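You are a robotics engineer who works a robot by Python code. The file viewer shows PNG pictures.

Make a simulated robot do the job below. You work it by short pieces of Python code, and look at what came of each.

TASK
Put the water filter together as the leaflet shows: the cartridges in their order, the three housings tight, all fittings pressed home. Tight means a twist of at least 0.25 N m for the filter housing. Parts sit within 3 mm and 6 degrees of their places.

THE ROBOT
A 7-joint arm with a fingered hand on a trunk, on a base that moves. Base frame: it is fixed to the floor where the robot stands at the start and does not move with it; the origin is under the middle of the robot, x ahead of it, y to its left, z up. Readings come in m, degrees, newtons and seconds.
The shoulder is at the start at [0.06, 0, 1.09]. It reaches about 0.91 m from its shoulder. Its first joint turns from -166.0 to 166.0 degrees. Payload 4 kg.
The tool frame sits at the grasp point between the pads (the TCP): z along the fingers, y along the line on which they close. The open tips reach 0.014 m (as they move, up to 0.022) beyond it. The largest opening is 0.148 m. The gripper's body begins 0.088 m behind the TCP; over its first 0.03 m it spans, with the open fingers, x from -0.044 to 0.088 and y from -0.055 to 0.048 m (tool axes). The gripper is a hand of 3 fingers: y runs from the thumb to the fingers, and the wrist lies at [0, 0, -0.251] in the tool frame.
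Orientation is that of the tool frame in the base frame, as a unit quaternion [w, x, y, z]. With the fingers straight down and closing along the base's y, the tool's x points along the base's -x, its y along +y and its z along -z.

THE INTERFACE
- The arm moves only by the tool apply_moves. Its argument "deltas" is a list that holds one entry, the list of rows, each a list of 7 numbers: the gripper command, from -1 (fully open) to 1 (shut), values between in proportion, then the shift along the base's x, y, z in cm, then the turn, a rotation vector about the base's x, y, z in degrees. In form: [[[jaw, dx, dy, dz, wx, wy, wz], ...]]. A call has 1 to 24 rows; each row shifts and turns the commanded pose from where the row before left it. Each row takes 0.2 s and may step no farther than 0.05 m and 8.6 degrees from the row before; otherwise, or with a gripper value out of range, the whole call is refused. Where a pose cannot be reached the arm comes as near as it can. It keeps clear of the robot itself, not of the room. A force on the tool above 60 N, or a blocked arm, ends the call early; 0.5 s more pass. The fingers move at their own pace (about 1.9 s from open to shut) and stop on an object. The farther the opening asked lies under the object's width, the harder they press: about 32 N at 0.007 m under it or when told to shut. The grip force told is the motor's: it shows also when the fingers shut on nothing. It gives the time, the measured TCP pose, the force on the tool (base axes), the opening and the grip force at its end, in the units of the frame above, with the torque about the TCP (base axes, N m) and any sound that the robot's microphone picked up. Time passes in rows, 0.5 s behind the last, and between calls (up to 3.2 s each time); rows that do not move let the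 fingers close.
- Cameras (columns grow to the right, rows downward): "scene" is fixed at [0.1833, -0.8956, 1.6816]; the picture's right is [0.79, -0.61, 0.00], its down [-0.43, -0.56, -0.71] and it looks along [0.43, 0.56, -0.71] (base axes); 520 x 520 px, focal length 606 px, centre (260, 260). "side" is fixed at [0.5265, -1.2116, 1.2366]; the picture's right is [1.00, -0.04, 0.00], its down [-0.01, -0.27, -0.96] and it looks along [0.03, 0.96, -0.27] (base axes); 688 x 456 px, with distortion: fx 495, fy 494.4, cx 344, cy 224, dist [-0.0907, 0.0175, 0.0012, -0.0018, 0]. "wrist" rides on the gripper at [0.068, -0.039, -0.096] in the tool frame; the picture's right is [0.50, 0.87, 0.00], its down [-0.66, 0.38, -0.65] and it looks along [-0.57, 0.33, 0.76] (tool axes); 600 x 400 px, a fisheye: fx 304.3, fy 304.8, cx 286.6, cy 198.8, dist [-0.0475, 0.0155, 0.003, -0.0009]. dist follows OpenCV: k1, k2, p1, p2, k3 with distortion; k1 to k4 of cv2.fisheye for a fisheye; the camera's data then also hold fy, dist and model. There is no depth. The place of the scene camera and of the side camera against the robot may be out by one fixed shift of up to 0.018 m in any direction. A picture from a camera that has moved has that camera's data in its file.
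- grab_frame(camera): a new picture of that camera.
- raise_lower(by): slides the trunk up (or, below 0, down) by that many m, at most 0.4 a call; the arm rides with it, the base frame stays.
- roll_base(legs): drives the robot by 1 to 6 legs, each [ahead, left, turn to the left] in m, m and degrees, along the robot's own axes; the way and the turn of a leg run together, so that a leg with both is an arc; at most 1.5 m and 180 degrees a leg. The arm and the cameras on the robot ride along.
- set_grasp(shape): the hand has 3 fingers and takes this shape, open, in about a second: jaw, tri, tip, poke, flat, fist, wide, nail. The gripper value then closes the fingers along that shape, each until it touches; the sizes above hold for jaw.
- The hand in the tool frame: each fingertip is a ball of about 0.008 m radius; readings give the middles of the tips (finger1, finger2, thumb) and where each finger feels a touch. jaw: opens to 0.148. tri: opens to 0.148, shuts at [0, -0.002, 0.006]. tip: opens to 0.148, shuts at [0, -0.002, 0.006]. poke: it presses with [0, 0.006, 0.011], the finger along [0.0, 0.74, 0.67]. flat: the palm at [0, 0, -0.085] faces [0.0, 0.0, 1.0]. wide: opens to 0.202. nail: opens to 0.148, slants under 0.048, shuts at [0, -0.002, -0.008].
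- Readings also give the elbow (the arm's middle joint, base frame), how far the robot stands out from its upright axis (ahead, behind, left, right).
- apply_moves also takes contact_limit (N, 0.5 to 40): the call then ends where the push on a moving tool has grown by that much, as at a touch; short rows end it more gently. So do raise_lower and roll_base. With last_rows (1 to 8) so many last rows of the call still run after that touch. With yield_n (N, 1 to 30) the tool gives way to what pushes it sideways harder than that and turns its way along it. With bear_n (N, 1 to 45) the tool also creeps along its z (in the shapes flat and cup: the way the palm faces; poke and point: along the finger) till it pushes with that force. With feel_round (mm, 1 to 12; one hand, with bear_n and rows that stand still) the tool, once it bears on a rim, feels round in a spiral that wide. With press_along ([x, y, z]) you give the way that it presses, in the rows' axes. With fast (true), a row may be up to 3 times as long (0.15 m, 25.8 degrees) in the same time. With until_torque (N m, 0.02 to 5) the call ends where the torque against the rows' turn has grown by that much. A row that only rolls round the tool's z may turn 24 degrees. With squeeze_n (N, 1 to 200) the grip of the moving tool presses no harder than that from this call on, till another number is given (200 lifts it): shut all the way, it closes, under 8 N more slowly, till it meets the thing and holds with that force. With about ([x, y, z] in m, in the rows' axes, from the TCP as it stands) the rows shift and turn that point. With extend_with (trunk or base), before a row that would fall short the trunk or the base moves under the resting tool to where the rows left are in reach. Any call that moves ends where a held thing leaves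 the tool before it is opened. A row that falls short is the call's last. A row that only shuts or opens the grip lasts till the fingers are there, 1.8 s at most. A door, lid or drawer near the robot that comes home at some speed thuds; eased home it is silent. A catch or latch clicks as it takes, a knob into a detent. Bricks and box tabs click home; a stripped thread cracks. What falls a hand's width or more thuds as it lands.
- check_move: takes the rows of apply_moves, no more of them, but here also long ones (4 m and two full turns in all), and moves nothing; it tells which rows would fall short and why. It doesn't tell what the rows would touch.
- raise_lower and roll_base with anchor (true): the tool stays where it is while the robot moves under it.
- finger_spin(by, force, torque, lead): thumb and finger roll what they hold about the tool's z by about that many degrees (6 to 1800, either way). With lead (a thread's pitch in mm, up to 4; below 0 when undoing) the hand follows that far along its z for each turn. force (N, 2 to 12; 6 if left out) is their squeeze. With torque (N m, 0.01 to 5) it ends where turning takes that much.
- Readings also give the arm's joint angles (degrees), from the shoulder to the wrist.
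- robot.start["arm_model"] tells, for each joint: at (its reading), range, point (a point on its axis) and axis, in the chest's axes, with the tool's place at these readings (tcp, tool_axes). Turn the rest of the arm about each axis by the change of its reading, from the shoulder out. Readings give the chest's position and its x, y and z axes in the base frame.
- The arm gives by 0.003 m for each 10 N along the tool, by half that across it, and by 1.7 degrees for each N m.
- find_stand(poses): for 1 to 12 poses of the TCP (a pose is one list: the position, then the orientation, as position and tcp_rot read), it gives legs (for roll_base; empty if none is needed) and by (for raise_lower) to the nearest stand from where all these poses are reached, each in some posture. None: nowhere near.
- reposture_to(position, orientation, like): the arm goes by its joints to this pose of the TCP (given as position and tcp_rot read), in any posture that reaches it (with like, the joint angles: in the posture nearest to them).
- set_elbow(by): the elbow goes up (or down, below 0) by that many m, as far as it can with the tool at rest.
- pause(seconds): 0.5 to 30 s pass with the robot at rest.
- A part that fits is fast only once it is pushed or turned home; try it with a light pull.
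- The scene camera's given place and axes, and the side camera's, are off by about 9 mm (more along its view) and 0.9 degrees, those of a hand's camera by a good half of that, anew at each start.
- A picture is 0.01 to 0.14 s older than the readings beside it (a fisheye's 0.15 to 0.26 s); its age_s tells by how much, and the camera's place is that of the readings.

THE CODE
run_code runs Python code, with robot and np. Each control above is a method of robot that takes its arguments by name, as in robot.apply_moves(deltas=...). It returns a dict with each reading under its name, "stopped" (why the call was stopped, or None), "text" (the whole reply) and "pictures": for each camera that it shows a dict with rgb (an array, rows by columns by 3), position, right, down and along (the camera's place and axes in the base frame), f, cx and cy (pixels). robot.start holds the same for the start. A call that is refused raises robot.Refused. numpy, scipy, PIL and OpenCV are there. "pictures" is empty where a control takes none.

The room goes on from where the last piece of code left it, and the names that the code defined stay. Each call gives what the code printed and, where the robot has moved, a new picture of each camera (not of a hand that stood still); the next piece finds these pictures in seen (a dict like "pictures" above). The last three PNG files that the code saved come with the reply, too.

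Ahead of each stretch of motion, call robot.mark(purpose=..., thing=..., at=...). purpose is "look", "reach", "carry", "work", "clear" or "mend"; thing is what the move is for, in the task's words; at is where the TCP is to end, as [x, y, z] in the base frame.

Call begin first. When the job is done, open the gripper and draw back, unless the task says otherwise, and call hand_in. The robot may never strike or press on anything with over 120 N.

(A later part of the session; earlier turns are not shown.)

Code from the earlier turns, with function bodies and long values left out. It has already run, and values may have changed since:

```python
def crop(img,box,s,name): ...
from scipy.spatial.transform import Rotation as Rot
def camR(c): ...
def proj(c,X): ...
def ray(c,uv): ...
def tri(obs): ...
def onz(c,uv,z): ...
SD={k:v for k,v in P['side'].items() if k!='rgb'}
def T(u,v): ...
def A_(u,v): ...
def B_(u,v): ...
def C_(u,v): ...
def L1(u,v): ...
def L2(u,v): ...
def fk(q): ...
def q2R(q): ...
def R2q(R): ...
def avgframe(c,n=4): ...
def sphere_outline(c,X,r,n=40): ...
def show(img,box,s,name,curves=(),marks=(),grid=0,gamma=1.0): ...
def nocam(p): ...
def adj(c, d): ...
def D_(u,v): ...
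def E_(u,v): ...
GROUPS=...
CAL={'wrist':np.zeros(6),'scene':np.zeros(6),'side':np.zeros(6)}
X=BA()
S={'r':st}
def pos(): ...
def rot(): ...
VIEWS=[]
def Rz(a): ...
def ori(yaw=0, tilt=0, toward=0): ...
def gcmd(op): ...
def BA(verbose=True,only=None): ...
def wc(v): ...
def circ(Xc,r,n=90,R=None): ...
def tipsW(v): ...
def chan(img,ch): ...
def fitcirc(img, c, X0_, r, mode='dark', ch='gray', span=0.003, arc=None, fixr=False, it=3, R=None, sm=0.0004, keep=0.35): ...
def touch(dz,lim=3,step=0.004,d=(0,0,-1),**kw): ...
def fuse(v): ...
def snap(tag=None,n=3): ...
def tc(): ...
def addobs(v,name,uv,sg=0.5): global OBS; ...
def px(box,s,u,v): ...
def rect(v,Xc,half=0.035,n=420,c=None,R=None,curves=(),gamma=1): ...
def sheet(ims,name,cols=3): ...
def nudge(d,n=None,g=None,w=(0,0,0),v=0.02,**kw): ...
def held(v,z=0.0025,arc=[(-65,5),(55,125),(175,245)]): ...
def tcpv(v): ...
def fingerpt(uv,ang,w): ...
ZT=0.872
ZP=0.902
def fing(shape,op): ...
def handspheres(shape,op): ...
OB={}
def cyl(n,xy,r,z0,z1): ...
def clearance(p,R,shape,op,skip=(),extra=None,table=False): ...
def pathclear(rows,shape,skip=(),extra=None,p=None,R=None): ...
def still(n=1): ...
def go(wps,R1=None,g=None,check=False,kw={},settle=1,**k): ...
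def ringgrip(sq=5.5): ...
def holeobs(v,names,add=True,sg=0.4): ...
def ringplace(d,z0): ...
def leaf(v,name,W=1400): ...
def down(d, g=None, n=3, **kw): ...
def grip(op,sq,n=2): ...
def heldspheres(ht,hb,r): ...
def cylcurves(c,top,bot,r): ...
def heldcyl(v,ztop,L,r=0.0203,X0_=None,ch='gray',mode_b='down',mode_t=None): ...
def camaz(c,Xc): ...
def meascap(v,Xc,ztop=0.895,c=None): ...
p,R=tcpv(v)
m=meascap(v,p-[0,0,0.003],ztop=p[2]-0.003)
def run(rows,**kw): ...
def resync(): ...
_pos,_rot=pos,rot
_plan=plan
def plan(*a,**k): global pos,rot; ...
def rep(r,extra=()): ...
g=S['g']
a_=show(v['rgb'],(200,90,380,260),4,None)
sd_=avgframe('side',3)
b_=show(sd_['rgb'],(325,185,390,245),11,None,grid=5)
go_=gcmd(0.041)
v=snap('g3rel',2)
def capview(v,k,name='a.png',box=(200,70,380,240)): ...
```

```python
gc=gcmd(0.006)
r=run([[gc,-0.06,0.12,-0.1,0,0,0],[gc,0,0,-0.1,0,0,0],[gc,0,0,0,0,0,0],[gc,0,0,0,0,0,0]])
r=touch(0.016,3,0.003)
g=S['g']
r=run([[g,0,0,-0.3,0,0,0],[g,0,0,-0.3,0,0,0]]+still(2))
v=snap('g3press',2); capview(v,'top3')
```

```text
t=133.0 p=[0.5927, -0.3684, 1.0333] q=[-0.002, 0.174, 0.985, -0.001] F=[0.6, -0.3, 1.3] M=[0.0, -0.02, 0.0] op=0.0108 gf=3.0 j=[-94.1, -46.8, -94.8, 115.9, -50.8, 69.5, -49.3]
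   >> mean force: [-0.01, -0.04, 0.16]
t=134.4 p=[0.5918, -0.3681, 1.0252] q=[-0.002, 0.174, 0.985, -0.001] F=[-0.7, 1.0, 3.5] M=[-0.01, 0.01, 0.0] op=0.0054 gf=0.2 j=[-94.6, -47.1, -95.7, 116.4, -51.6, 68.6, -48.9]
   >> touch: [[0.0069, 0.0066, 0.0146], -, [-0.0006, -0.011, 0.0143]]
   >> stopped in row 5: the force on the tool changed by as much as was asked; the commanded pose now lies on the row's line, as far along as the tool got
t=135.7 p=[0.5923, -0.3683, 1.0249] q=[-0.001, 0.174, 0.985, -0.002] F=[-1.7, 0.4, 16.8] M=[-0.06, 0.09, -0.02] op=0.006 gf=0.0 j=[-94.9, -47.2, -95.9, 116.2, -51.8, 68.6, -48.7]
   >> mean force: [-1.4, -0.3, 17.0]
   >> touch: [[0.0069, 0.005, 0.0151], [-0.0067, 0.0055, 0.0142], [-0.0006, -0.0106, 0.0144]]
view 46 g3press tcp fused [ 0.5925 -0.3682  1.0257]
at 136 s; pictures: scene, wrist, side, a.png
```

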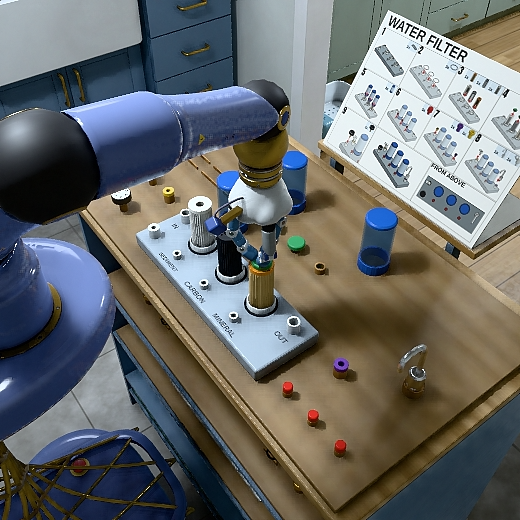

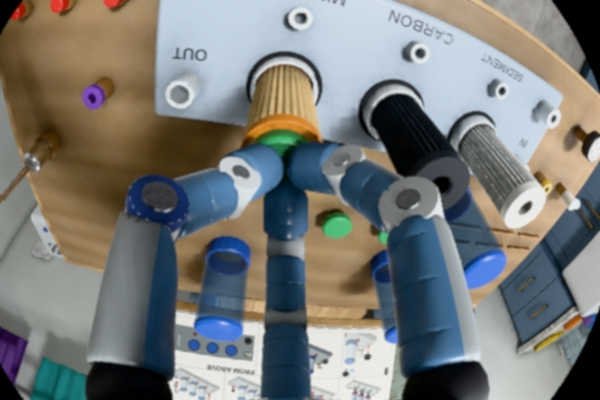

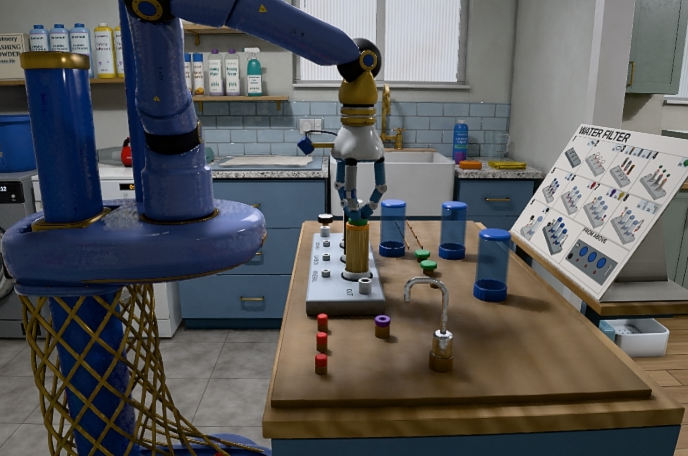

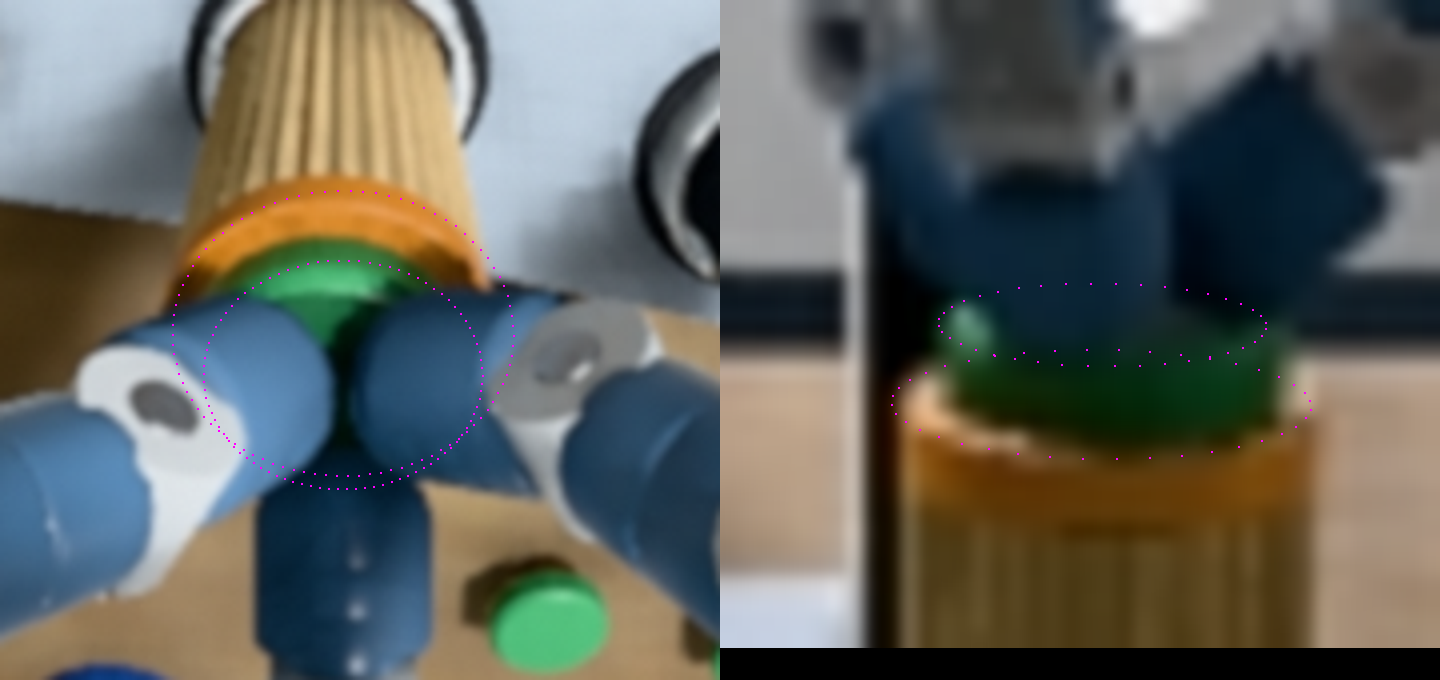

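```python
g=S['g']
r=run([[g,0,0,-0.3,0,0,0],[g,0,0,-0.3,0,0,0]]+still(2))
v=snap('g3press2',2); capview(v,'top3')
print(r['text'])
```

```text
t=137.0 p=[0.5928, -0.368, 1.0252] q=[0.0, 0.174, 0.985, -0.002] F=[-1.4, 0.2, 33.7] M=[-0.05, 0.09, 0.04] op=0.0064 gf=0.1 j=[-95.1, -47.2, -96.1, 116.2, -51.9, 68.4, -48.7]
   >> mean force: [-1.47, 0.09, 33.61]
   >> touch: [[0.0072, 0.0034, 0.0146], [-0.0059, 0.005, 0.0141], [-0.0007, -0.0121, 0.0142]]
view 47 g3press2 tcp fused [ 0.5926 -0.3667  1.0253]
time: 137.0
position: [0.5928, -0.368, 1.0252]
tcp_rot: [0.0, 0.174, 0.985, -0.002]
wrist_force: [-1.4, 0.2, 33.7]
mean force: [-1.47, 0.09, 33.61]
ft_torque: [-0.05, 0.09, 0.04]
opening: 0.0064
grasp_force: 0.1
shape: tip
fingertips: [[0.0084, 0.0052, 0.0052], [-0.0073, 0.0034, 0.0052], [0.0007, -0.0111, 0.0055]]
touch: [[0.0072, 0.0034, 0.0146], [-0.0059, 0.005, 0.0141], [-0.0007, -0.0121, 0.0142]]
joint angles: [-95.1, -47.2, -96.1, 116.2, -51.9, 68.4, -48.7]
elbow: [0.2972, -0.4527, 1.3749]
joints allow a turn about the tool's z of: [250.0, -140.0]
trunk travel left (down, up): [-0.583, 0.007]
robot x, y, heading: [0.1801, -0.2077, 0.3]
stands out: [0.469, 0.322, 0.317, 0.324]
chest position: [0.1761, -0.2051, 1.1467]
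chest axes: [[1.0, 0.0002, 0.0017], [-0.0002, 1.0, -0.0006], [-0.0017, 0.0006, 1.0]]
at 137 s; pictures: scene, wrist, side, a.png
```

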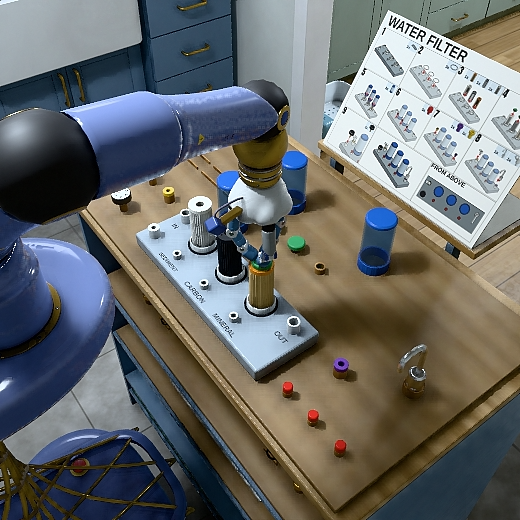

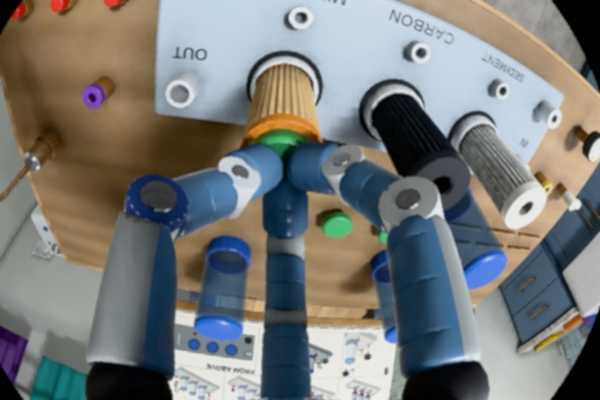

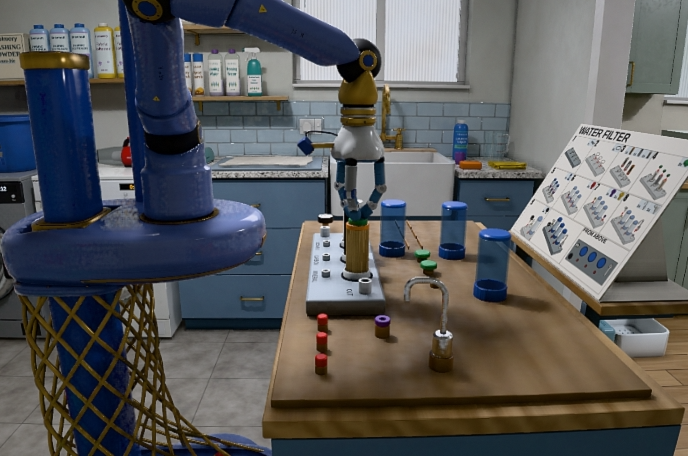

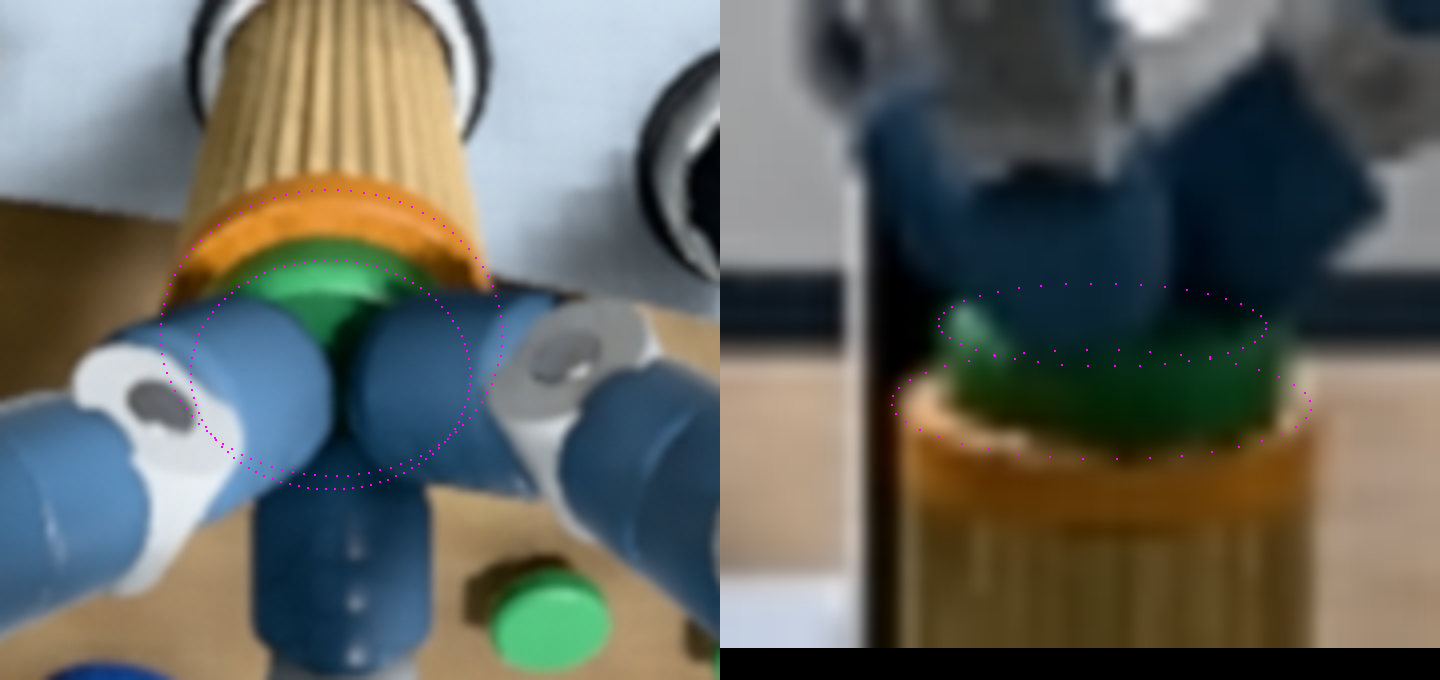

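```python
cyl('orange',X['post3'],0.0205,ZP,1.011)
def capfetch(k,top,wps,Rg,carry,Rc=None,thing='green cap',ztcp=0.8975,**kw):
    robot.mark(purpose='reach',thing=thing,at=[float(X[k][0]),float(X[k][1]),ztcp])
    rows=plan(wps,Rg,g=gcmd(0.048),v=0.045,blend=0.03,**kw)
    pc=pathclear(rows,'tip',skip=kw.get('skip',())); print(len(rows),pc)
    run(rows+[[rows[-1][0],0,0,0,0,0,0]])
    v=snap(k); p,R=tcpv(v); m=meascap(v,X[k],ztop=0.8945); print(m,p)
    return v,p,R,m
print(S['cp'])
rows=plan([[0.5927,-0.368,1.055],[0.70,-0.30,1.04],[0.7425,-0.2812,0.97],[0.7425,-0.2812,0.925]],ori(-28),g=gcmd(0.048),v=0.045,blend=0.03,gspan=(0.15,0.8))
print(len(rows),pathclear(rows[1:],'tip',p=S['cp']+np.array(rows[0][1:4])/100))
robot.mark(purpose='reach',thing='green cap',at=[0.7425,-0.2812,0.8975])
run(rows+[[rows[-1][0],0,0,0,0,0,0]])
v=snap('g2'); c=wc(v); p,R=tcpv(v); m=meascap(v,X['g2'],ztop=0.8945); print(m,p)
d=np.array([m[0],m[1],0.8975])-p
if np.abs(d[:2]).max()<0.005:
    run(down(d,gcmd(0.043),3))
    r=grip(0.0,14)
    del OB['g2']
    robot.mark(purpose='carry',thing='green cap',at=[0.5942,-0.2776,1.014])
    if 0.022<r['opening']<0.034:
        rows=plan([[m[0],m[1],0.95],[0.69,-0.279,1.06],[0.597,-0.2776,1.06],[0.5942,-0.2776,1.038]],ori(-28),v=0.045,blend=0.035)
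        pc=pathclear(rows,'tip',extra=(np.array([[0,0,0.017]]),np.array([0.007]))); print(len(rows),pc)
        if pc[0]>0.005: run(rows+still(1))
v=snap('g2hover'); holeobs(v,['v1','v2','v3','portOUT','portIN','portG']); BA(verbose=False); c=wc(v); p,R=tcpv(v)
m=meascap(v,p-[0,0,0.003],ztop=p[2]-0.003); print('cap',m,'tcp',p,'to go',X['top2']-m)
capview(v,'top2')
```

```text
[ 0.5918 -0.3681  1.0132]
10 (0.007, 'orange', 'f12', 0)
t=139.7 p=[0.7428, -0.2808, 0.9253] q=[0.002, 0.242, 0.97, 0.0] F=[-0.1, -0.1, -0.2] M=[0.03, 0.0, 0.01] op=0.0466 gf=0.0 j=[-132.2, -61.7, -116.6, 92.5, -60.0, 65.4, -30.7]
view 48 g2 tcp fused [ 0.7432 -0.2804  0.9248]
far (array([ 0.7473, -0.2808,  0.8939]), 0.016, np.float64(0.06134705379077197)) near (array([ 0.7461, -0.2805,  0.8865]), 0.016, np.float64(0.13037913311029872))
[ 0.7467 -0.2806  0.8902] [ 0.7432 -0.2804  0.9248]
t=140.7 p=[0.7469, -0.2799, 0.8991] q=[0.002, 0.242, 0.97, 0.0] F=[0.6, 0.3, 0.0] M=[-0.02, -0.01, -0.03] op=0.0439 gf=0.0 j=[-133.6, -64.4, -118.6, 91.5, -62.1, 63.5, -30.1]
t=141.9 p=[0.7468, -0.2799, 0.8991] q=[0.002, 0.242, 0.97, 0.0] F=[-0.7, -0.7, 1.0] M=[0.01, 0.04, -0.01] op=0.0289 gf=9.5 j=[-133.6, -64.3, -118.6, 91.6, -62.2, 63.5, -30.1]
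   >> mean force: [-0.48, -0.43, 0.14]
   >> touch: [[0.0145, 0.009, 0.0051], [-0.0141, 0.0079, 0.0062], [0.0002, -0.0166, 0.0052]]
[[0.0209, 0.0107, 0.0063], [-0.0182, 0.0114, 0.0054], [0.0005, -0.023, 0.0062]]
10 (0.0126, 'black', 'held', 9)
t=144.4 p=[0.593, -0.2781, 1.0364] q=[-0.001, 0.243, 0.97, 0.001] F=[-0.2, 0.4, 0.2] M=[-0.03, 0.02, 0.01] op=0.0303 gf=10.1 j=[-102.4, -41.3, -93.0, 120.9, -46.3, 65.4, -30.0]
   >> touch: [[0.0135, 0.0084, 0.0053], [-0.0139, 0.0075, 0.006], [-0.001, -0.0173, 0.0061]]
view 49 g2hover tcp fused [ 0.5934 -0.2781  1.0367]
v1 d(mm) [-0.8  1.2  0. ] r 3.97 e 0.03
v2 d(mm) [-1.   0.3  0. ] r 4.2 e 0.1
v3 d(mm) [-1.2  0.3  0. ] r 4.19 e 0.09
portOUT d(mm) [-1.4  0.4  0. ] r 7.12 e 0.09
portIN d(mm) [-0.6  1.   0. ] r 6.91 e 0.09
portG d(mm) [-0.6  1.4  0. ] r 3.96 e 0.09
far (array([ 0.5937, -0.2776,  1.0327]), 0.016, np.float64(0.13918182018445022)) near (array([ 0.5928, -0.2776,  1.0253]), 0.016, np.float64(0.05654128189944846))
cap [ 0.5933 -0.2776  1.029 ] tcp [ 0.5942 -0.2784  1.0363] to go [ 0.001  0.    -0.028]
at 144 s; pictures: scene, wrist, side, a.png
```

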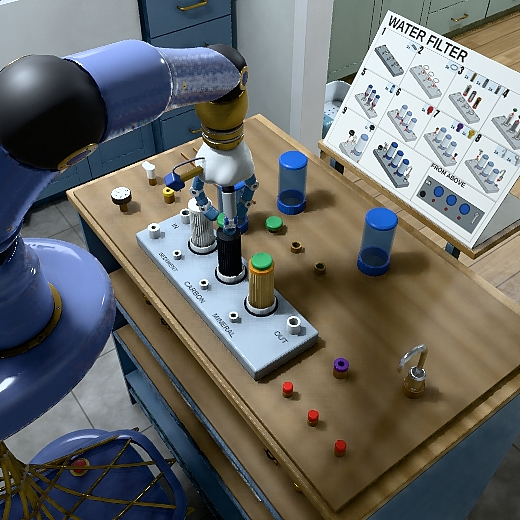

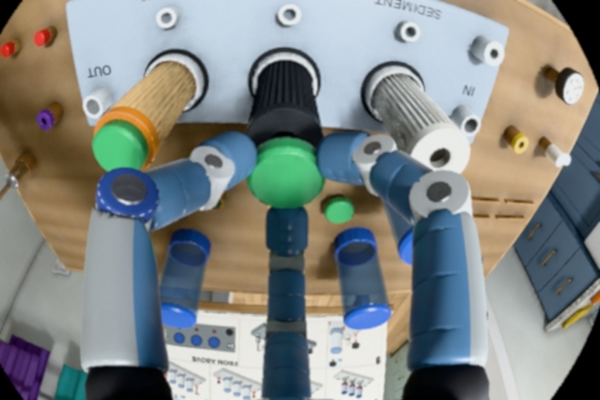

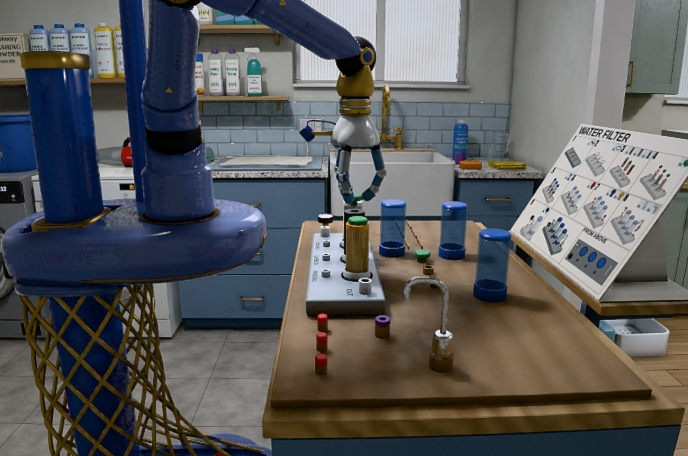

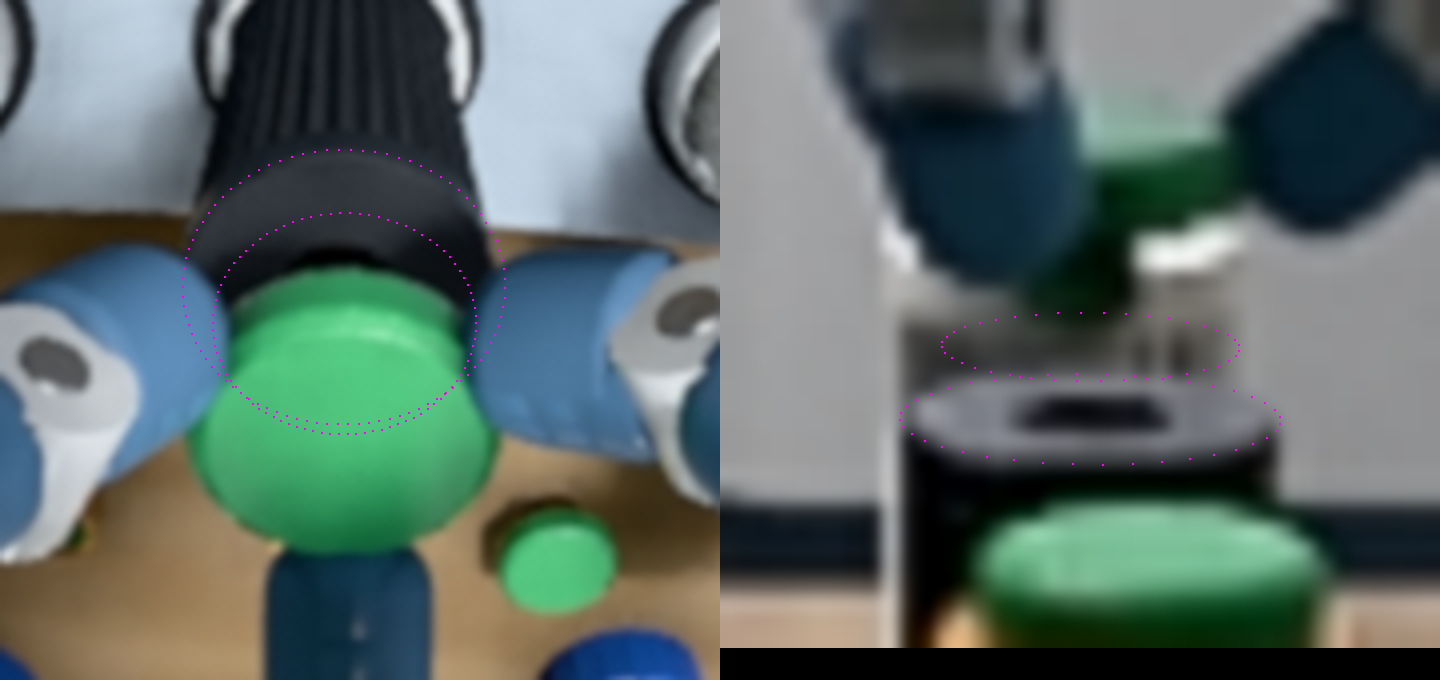

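```python
def capseat(d,z0,top):
    g=S['g']; dz=(z0-1.0125)*100
    r=run([[g,d[0]*100,d[1]*100,-0.45,0,0,0]]+[[g,0,0,-(dz-0.45)/5,0,0,0]]*5,contact_limit=8)
    if pos()[2]>1.0185: print('not in'); return False
    robot.mark(purpose='work',thing='green cap',at=[float(X[top][0]),float(X[top][1]),1.025])
    go_=gcmd(0.039); gc=gcmd(0.010); up=(1.031-S['cp'][2])*100
    run([[go_,0,0,0,0,0,0],[go_,0,0,up*0.5,0,0,0],[go_,0,0,up*0.5,0,0,0],[gc,0,0,0,0,0,0]])
    r=run([[gc,0,0,-0.35,0,0,0]]*4+[[gc,0,0,0,0,0,0]]*2)
    return True
ok=capseat((0.0004,0.0),p[2],'top2')
v=snap('g2press',2); capview(v,'top2')
cyl('black',X['post2'],0.0205,ZP,1.011)
for k in('hA','hB','hC'): cyl(k,X[k],0.0295,ZT,0.992)
for tl in(0,3,5):
  print(tl,[(y,clearance([0.746,-0.2106,0.8975],ori(y,tl,80),'tip',0.046,skip=('g1',))[0]) for y in (30,40,50,60,-70,-65,-60)])
```

```text
t=146.1 p=[0.5957, -0.2777, 1.0159] q=[-0.001, 0.243, 0.97, 0.001] F=[-1.2, -1.2, 2.1] M=[0.0, -0.01, 0.01] op=0.0306 gf=12.9 j=[-104.9, -42.6, -96.8, 122.2, -49.0, 62.6, -28.4]
   >> touch: [[0.0135, 0.0083, 0.0056], [-0.0139, 0.0087, 0.0057], [-0.0012, -0.0182, 0.0069]]
t=149.1 p=[0.5959, -0.2757, 1.0314] q=[-0.001, 0.243, 0.97, 0.002] F=[0.3, 1.2, -0.7] M=[0.01, -0.01, 0.02] op=0.0104 gf=0.1 j=[-103.3, -41.5, -94.1, 121.2, -46.9, 64.5, -29.6]
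t=150.8 p=[0.5935, -0.2796, 1.0234] q=[0.0, 0.242, 0.97, 0.0] F=[-1.6, -2.4, 14.8] M=[-0.08, 0.06, -0.02] op=0.0118 gf=10.0 j=[-104.1, -42.0, -95.7, 121.8, -48.1, 63.5, -29.0]
   >> mean force: [-1.38, -1.7, 18.04]
   >> touch: [-, -, [0.0001, -0.0048, 0.0069]]
view 50 g2press tcp fused [ 0.5943 -0.2796  1.0225]
0 [(30, (0.0033, 'hA', 'body')), (40, (0.0033, 'hA', 'body')), (50, (0.0033, 'hA', 'body')), (60, (0.0033, 'hA', 'body')), (-70, (-0.0085, 'hA', 'cam')), (-65, (-0.0085, 'hA', 'cam')), (-60, (-0.0085, 'hA', 'cam'))]
3 [(30, (0.0059, 'hB', 'f21')), (40, (0.006, 'hA', 'body')), (50, (0.006, 'hA', 'body')), (60, (0.006, 'hA', 'body')), (-70, (-0.0064, 'hA', 'cam')), (-65, (-0.0067, 'hA', 'cam')), (-60, (-0.0071, 'hA', 'cam'))]
5 [(30, (0.0057, 'hB', 'f21')), (40, (0.0079, 'hA', 'body')), (50, (0.0079, 'hA', 'body')), (60, (0.0079, 'hA', 'body')), (-70, (-0.0051, 'hA', 'cam')), (-65, (-0.0057, 'hA', 'cam')), (-60, (-0.0063, 'hA', 'cam'))]
at 151 s; pictures: scene, wrist, side, a.png
```

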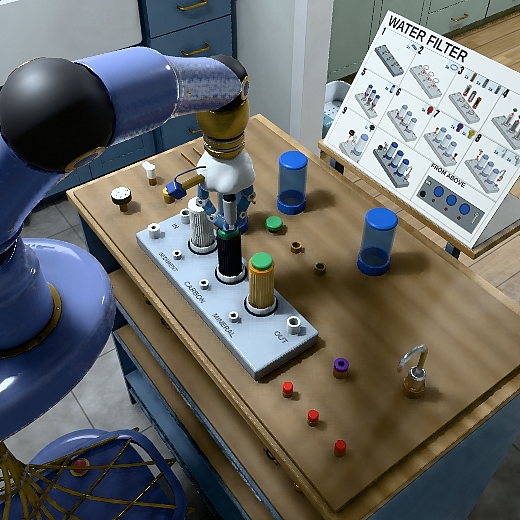

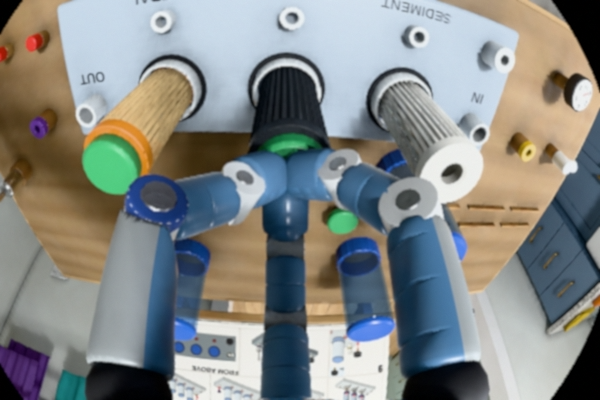

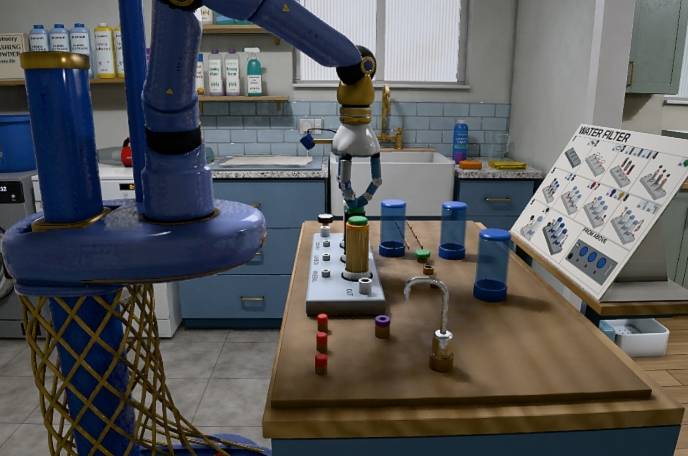

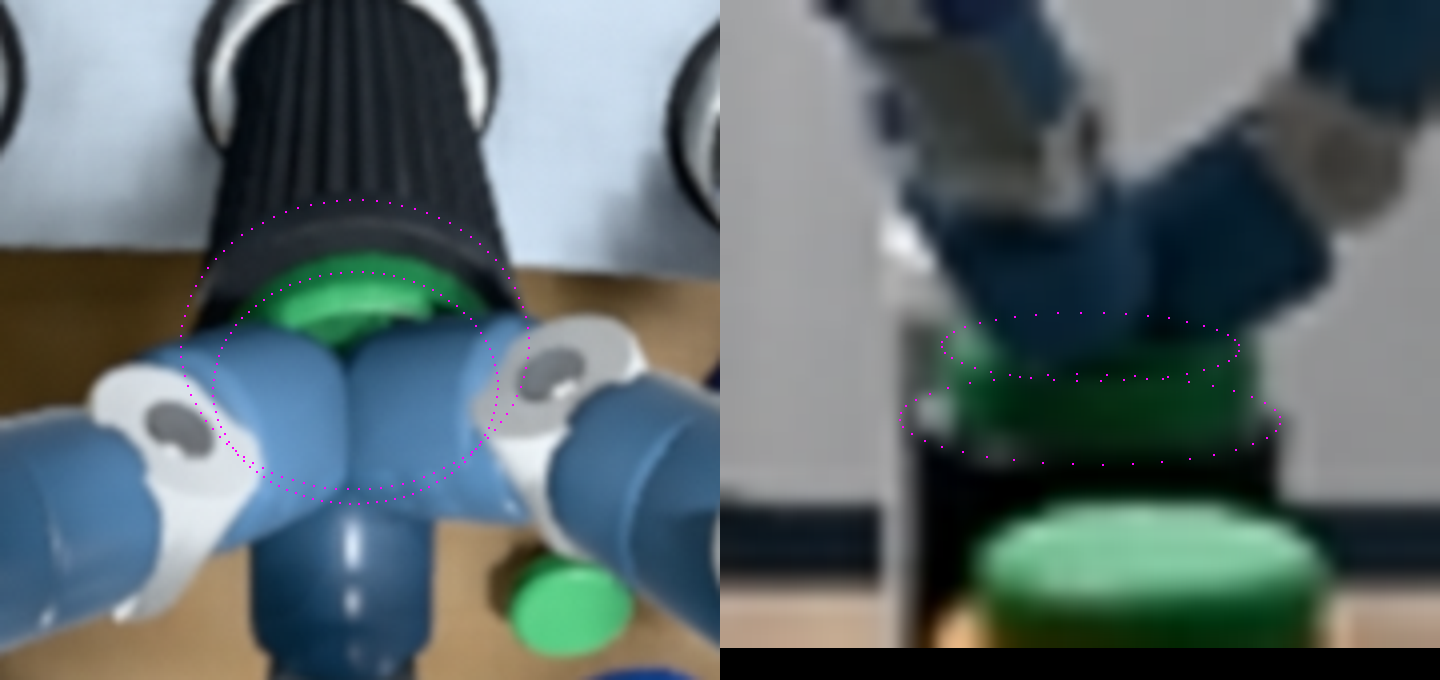

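```python
Rg=ori(45,3,80)
rows=plan([[0.5945,-0.278,1.055],[0.71,-0.245,1.05],[0.746,-0.222,0.98],[0.746,-0.213,0.925]],Rg,g=gcmd(0.046),v=0.04,blend=0.03,gspan=(0.15,0.7),rspan=(0.05,0.65),w=8.5)
pc=pathclear(rows[2:],'tip',p=S['cp']+np.sum(np.array(rows[:2])[:,1:4],0)/100,R=Rot.from_rotvec(np.radians(np.sum(np.array(rows[:2])[:,4:7],0))).as_matrix()@S['cR']); t_=robot.check_move(deltas=[rows])['text'].split('\n')[0]; print(len(rows),pc,t_)
if pc[0]>0.005 and t_.startswith('every'):
    robot.mark(purpose='reach',thing='green cap',at=[0.746,-0.2106,0.8975])
    run(rows+[[rows[-1][0],0,0,0,0,0,0]])
    v=snap('g1'); c=wc(v); p,R=tcpv(v); m=meascap(v,X['g1'],ztop=0.8945); print(m,p)
    show(v['rgb'],(0,0,600,400),2.5,'a.png',[proj(c,circ([m[0],m[1],0.8945],0.016))]+[proj(c,circ([*X[k][:2],z],r_)) for k in('hA','hB') for z,r_ in((0.872,0.031),(0.892,0.031))])
```

```text
18 (0.0118, 'black', 'th2', 0) every row is in reach
t=154.8 p=[0.7466, -0.2133, 0.9247] q=[0.014, -0.383, 0.923, 0.022] F=[-1.0, -0.1, -0.3] M=[-0.01, 0.0, 0.0] op=0.0481 gf=0.0 j=[-134.2, -70.6, -105.5, 93.2, -68.7, 72.0, -93.6]
view 51 g1 tcp fused [ 0.7465 -0.2131  0.9251]
far (array([ 0.7467, -0.2095,  0.8939]), 0.016, np.float64(0.06589127000462651)) near (array([ 0.7471, -0.2075,  0.8865]), 0.016, np.float64(0.28357379120155785))
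[ 0.7469 -0.2085  0.8902] [ 0.7465 -0.2131  0.9251]
at 155 s; pictures: scene, wrist, side, a.png
```

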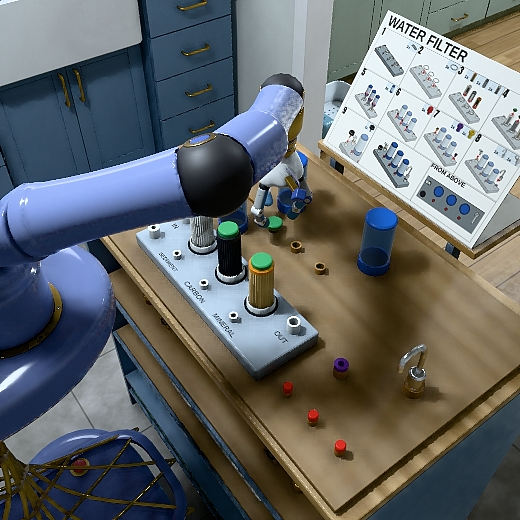

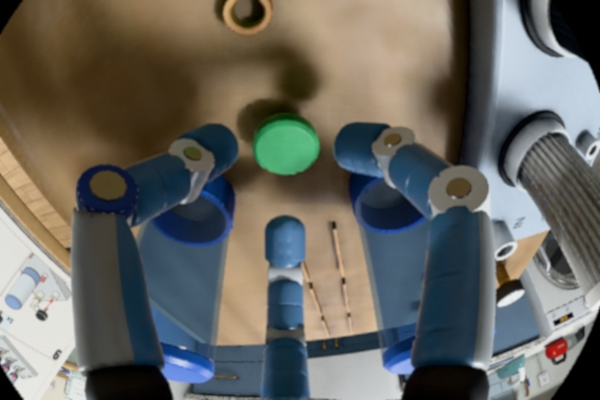

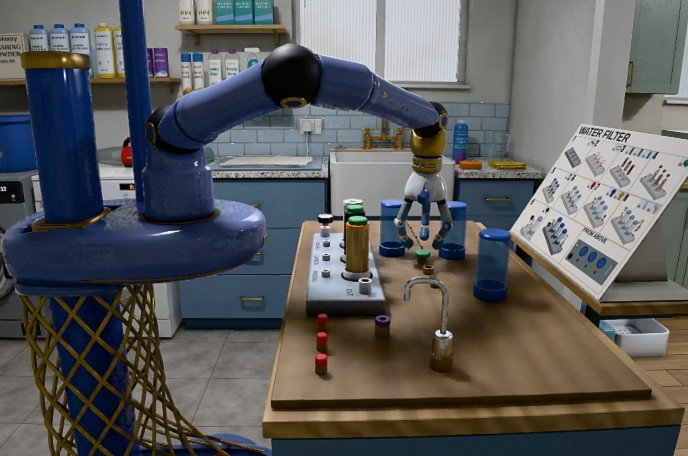

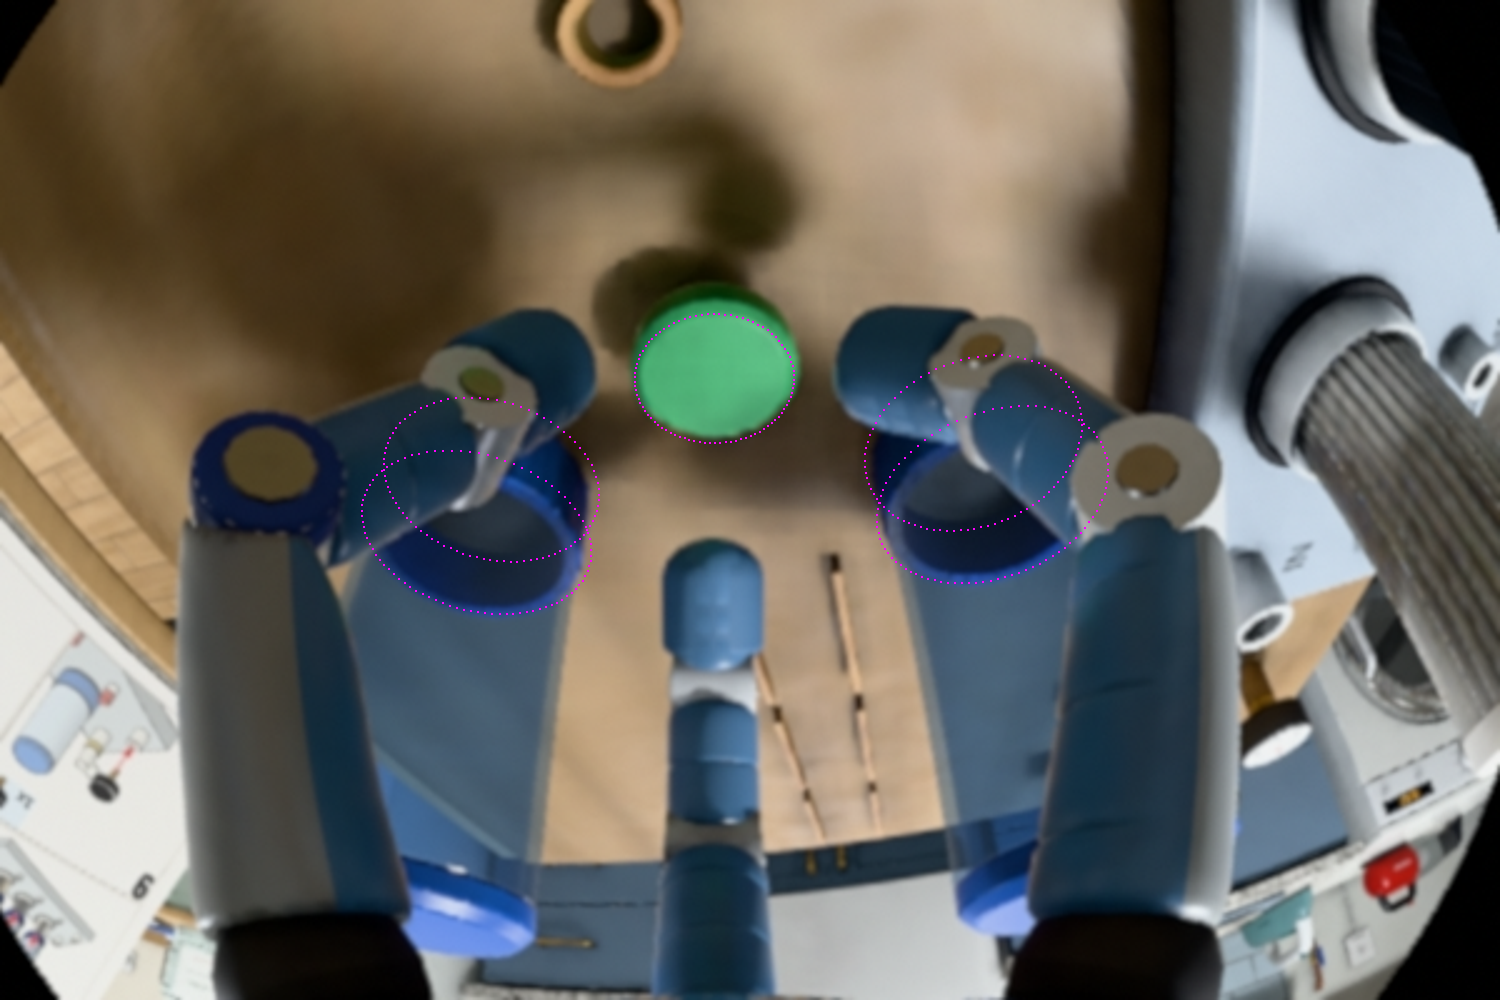

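```python
r=run(down((0.0,0.003,-0.0276),gcmd(0.042),4),contact_limit=3)
if not r['stopped']:
    r=grip(0.0,14)
    del OB['g1']
    robot.mark(purpose='carry',thing='green cap',at=[0.5967,-0.1876,1.014])
    if 0.022<r['opening']<0.034:
        rows=plan([[0.7465,-0.211,0.94],[0.74,-0.225,1.0],[0.69,-0.215,1.06],[0.599,-0.1886,1.06],[0.5967,-0.1876,1.038]],Rg,v=0.04,blend=0.03)
        pc=pathclear(rows,'tip',extra=(np.array([[0,0,0.017]]),np.array([0.007]))); print(len(rows),pc)
        if pc[0]>0.004: run(rows+still(1))
v=snap('g1hover'); holeobs(v,['v1','v2','portIN','portG']); BA(verbose=False); c=wc(v); p,R=tcpv(v)
m=meascap(v,p-[0,0,0.003],ztop=p[2]-0.003); print('cap',m,'tcp',p,'to go',X['top1']-m)
capview(v,'top1')
```

```text
t=156.2 p=[0.7461, -0.2102, 0.8962] q=[0.015, -0.384, 0.923, 0.022] F=[0.3, 0.2, -0.9] M=[0.0, 0.03, 0.01] op=0.0413 gf=0.0 j=[-135.3, -72.2, -108.6, 93.5, -70.4, 68.9, -92.8]
t=157.6 p=[0.7459, -0.2101, 0.8963] q=[0.015, -0.384, 0.923, 0.022] F=[-0.5, 0.3, 0.8] M=[-0.01, -0.02, 0.01] op=0.0298 gf=14.3 j=[-135.3, -72.2, -108.5, 93.5, -70.4, 68.8, -92.8]
   >> mean force: [0.25, -0.19, 0.41]
   >> touch: [[0.015, 0.0077, 0.005], [-0.014, 0.008, 0.005], [0.0007, -0.0176, 0.0061]]
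[[0.0195, 0.0108, 0.0052], [-0.0199, 0.0112, 0.0043], [0.0001, -0.0223, 0.0056]]
11 (0.0058, 'hA', 'body', 0)
t=160.3 p=[0.5964, -0.19, 1.0374] q=[0.015, -0.384, 0.923, 0.022] F=[-0.5, 0.5, 0.2] M=[0.0, 0.0, 0.02] op=0.0298 gf=13.8 j=[-113.6, -52.5, -85.4, 122.2, -53.7, 71.6, -83.1]
   >> touch: [[0.0149, 0.0076, 0.0052], [-0.0139, 0.0066, 0.0046], [0.002, -0.0167, 0.0058]]
view 52 g1hover tcp fused [ 0.5967 -0.1893  1.0376]
v1 d(mm) [-0.9 -0.3  0. ] r 3.97 e 0.1
portIN d(mm) [12.3 -5.7  0. ] r 18.55 e 0.19
portG d(mm) [ 0.3 -2.8  0. ] r 6.52 e 0.22
far (array([ 0.5973, -0.1849,  1.034 ]), 0.016, np.float64(0.1406281277397791)) near (array([ 0.5968, -0.1876,  1.0266]), 0.016, np.float64(0.1417403841910761))
cap [ 0.5971 -0.1862  1.0303] tcp [ 0.5972 -0.1891  1.0376] to go [-0.0002 -0.0014 -0.0293]
at 160 s; pictures: scene, wrist, side, a.png
```

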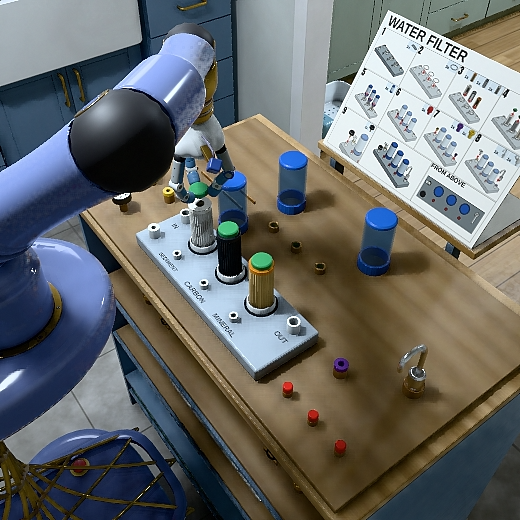

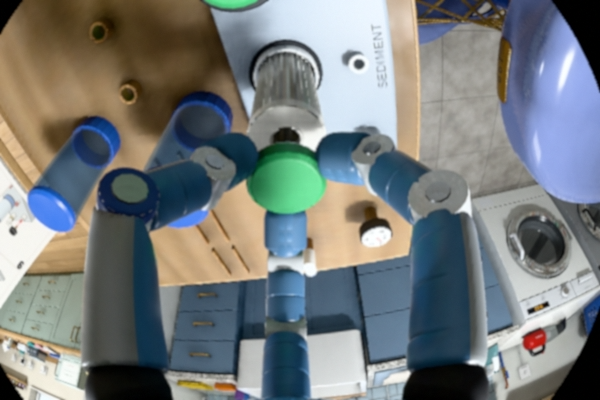

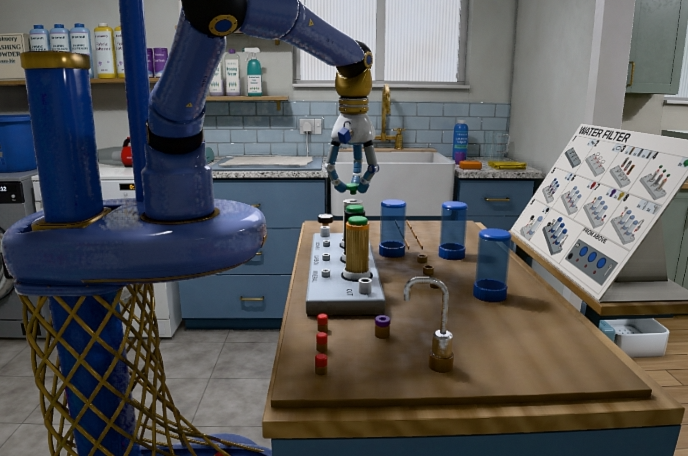

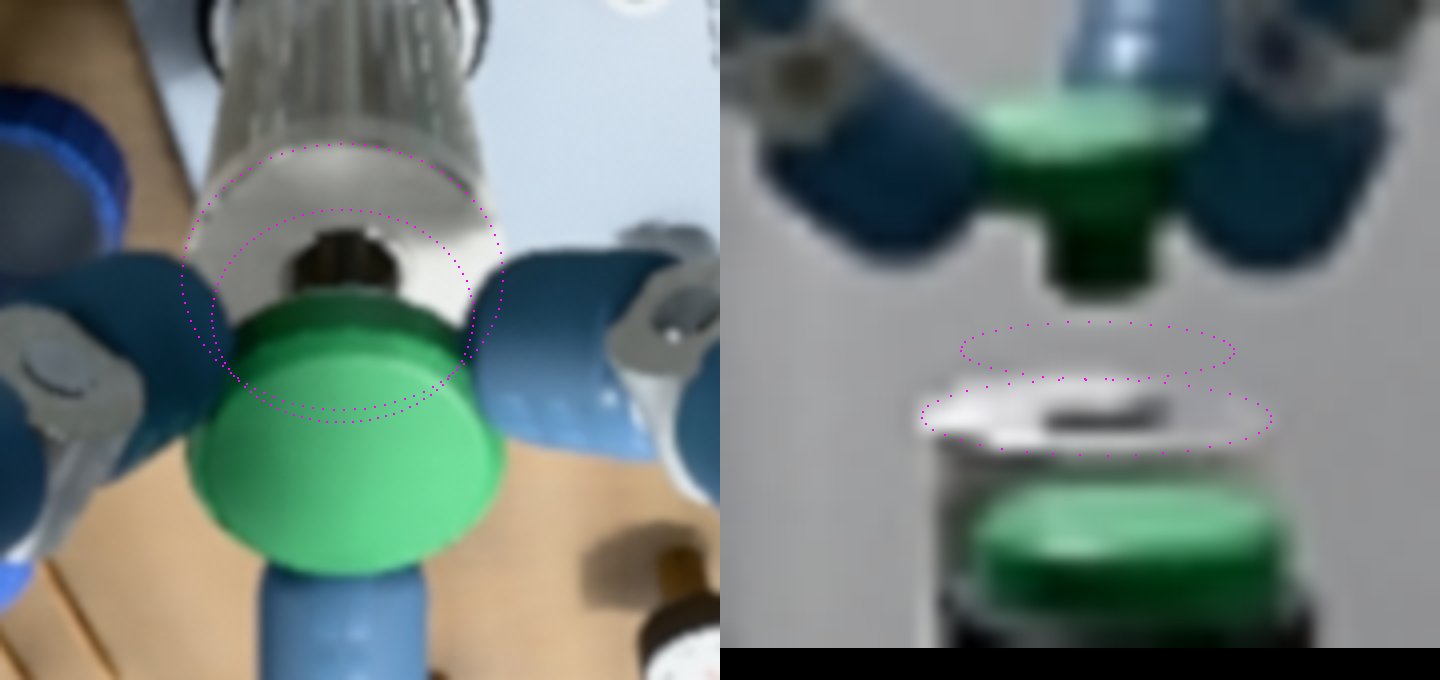

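```python
ok=capseat((-0.0008,0.0003),p[2],'top1')
v=snap('g1press',2); capview(v,'top1')
cyl('white',X['post1'],0.0205,ZP,1.011)
for k in('hA','hB','hC'):
    print(k,[(y,clearance([*X[k][:2],0.985],ori(y),'tip',0.072,skip=(k,))[0][:2]) for y in (-60,-30,0,30,45,60,90)])
```

```text
t=162.0 p=[0.5941, -0.1896, 1.0144] q=[0.015, -0.383, 0.923, 0.022] F=[0.4, -0.5, 4.0] M=[0.01, 0.04, -0.04] op=0.0298 gf=14.1 j=[-114.7, -53.3, -88.7, 124.2, -56.4, 68.5, -81.6]
   >> touch: [[0.0167, 0.009, 0.0073], [-0.0138, 0.0088, 0.0052], [-0.0006, -0.0169, 0.0055]]
t=164.9 p=[0.5964, -0.1877, 1.0316] q=[0.015, -0.383, 0.923, 0.022] F=[0.5, -0.5, -0.4] M=[0.02, -0.01, 0.02] op=0.0099 gf=0.0 j=[-113.9, -53.0, -85.7, 122.9, -54.6, 71.2, -82.2]
t=166.6 p=[0.5962, -0.1885, 1.0237] q=[0.017, -0.384, 0.923, 0.02] F=[1.6, -2.9, 15.4] M=[-0.12, -0.08, -0.01] op=0.0111 gf=7.5 j=[-114.5, -53.2, -87.2, 123.6, -55.9, 69.9, -81.7]
   >> mean force: [1.86, -2.26, 16.72]
   >> touch: [-, -, [0.0038, -0.0052, 0.0078]]
view 53 g1press tcp fused [ 0.5965 -0.1883  1.0228]
hA [(-60, (0.0128, 'white')), (-30, (0.0354, 'white')), (0, (0.0442, 'white')), (30, (0.0182, 'white')), (45, (0.0112, 'white')), (60, (0.0128, 'white')), (90, (0.0354, 'white'))]
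hB [(-60, (0.0581, 'hA')), (-30, (0.0679, 'hA')), (0, (0.0458, 'hA')), (30, (0.0413, 'hA')), (45, (0.0476, 'hA')), (60, (0.0581, 'hA')), (90, (0.0679, 'hA'))]
hC [(-60, (0.126, 'hB')), (-30, (0.1344, 'hB')), (0, (0.1553, 'orange')), (30, (0.139, 'hB')), (45, (0.13, 'hB')), (60, (0.126, 'hB')), (90, (0.1344, 'hB'))]
at 167 s; pictures: scene, wrist, side, a.png
```

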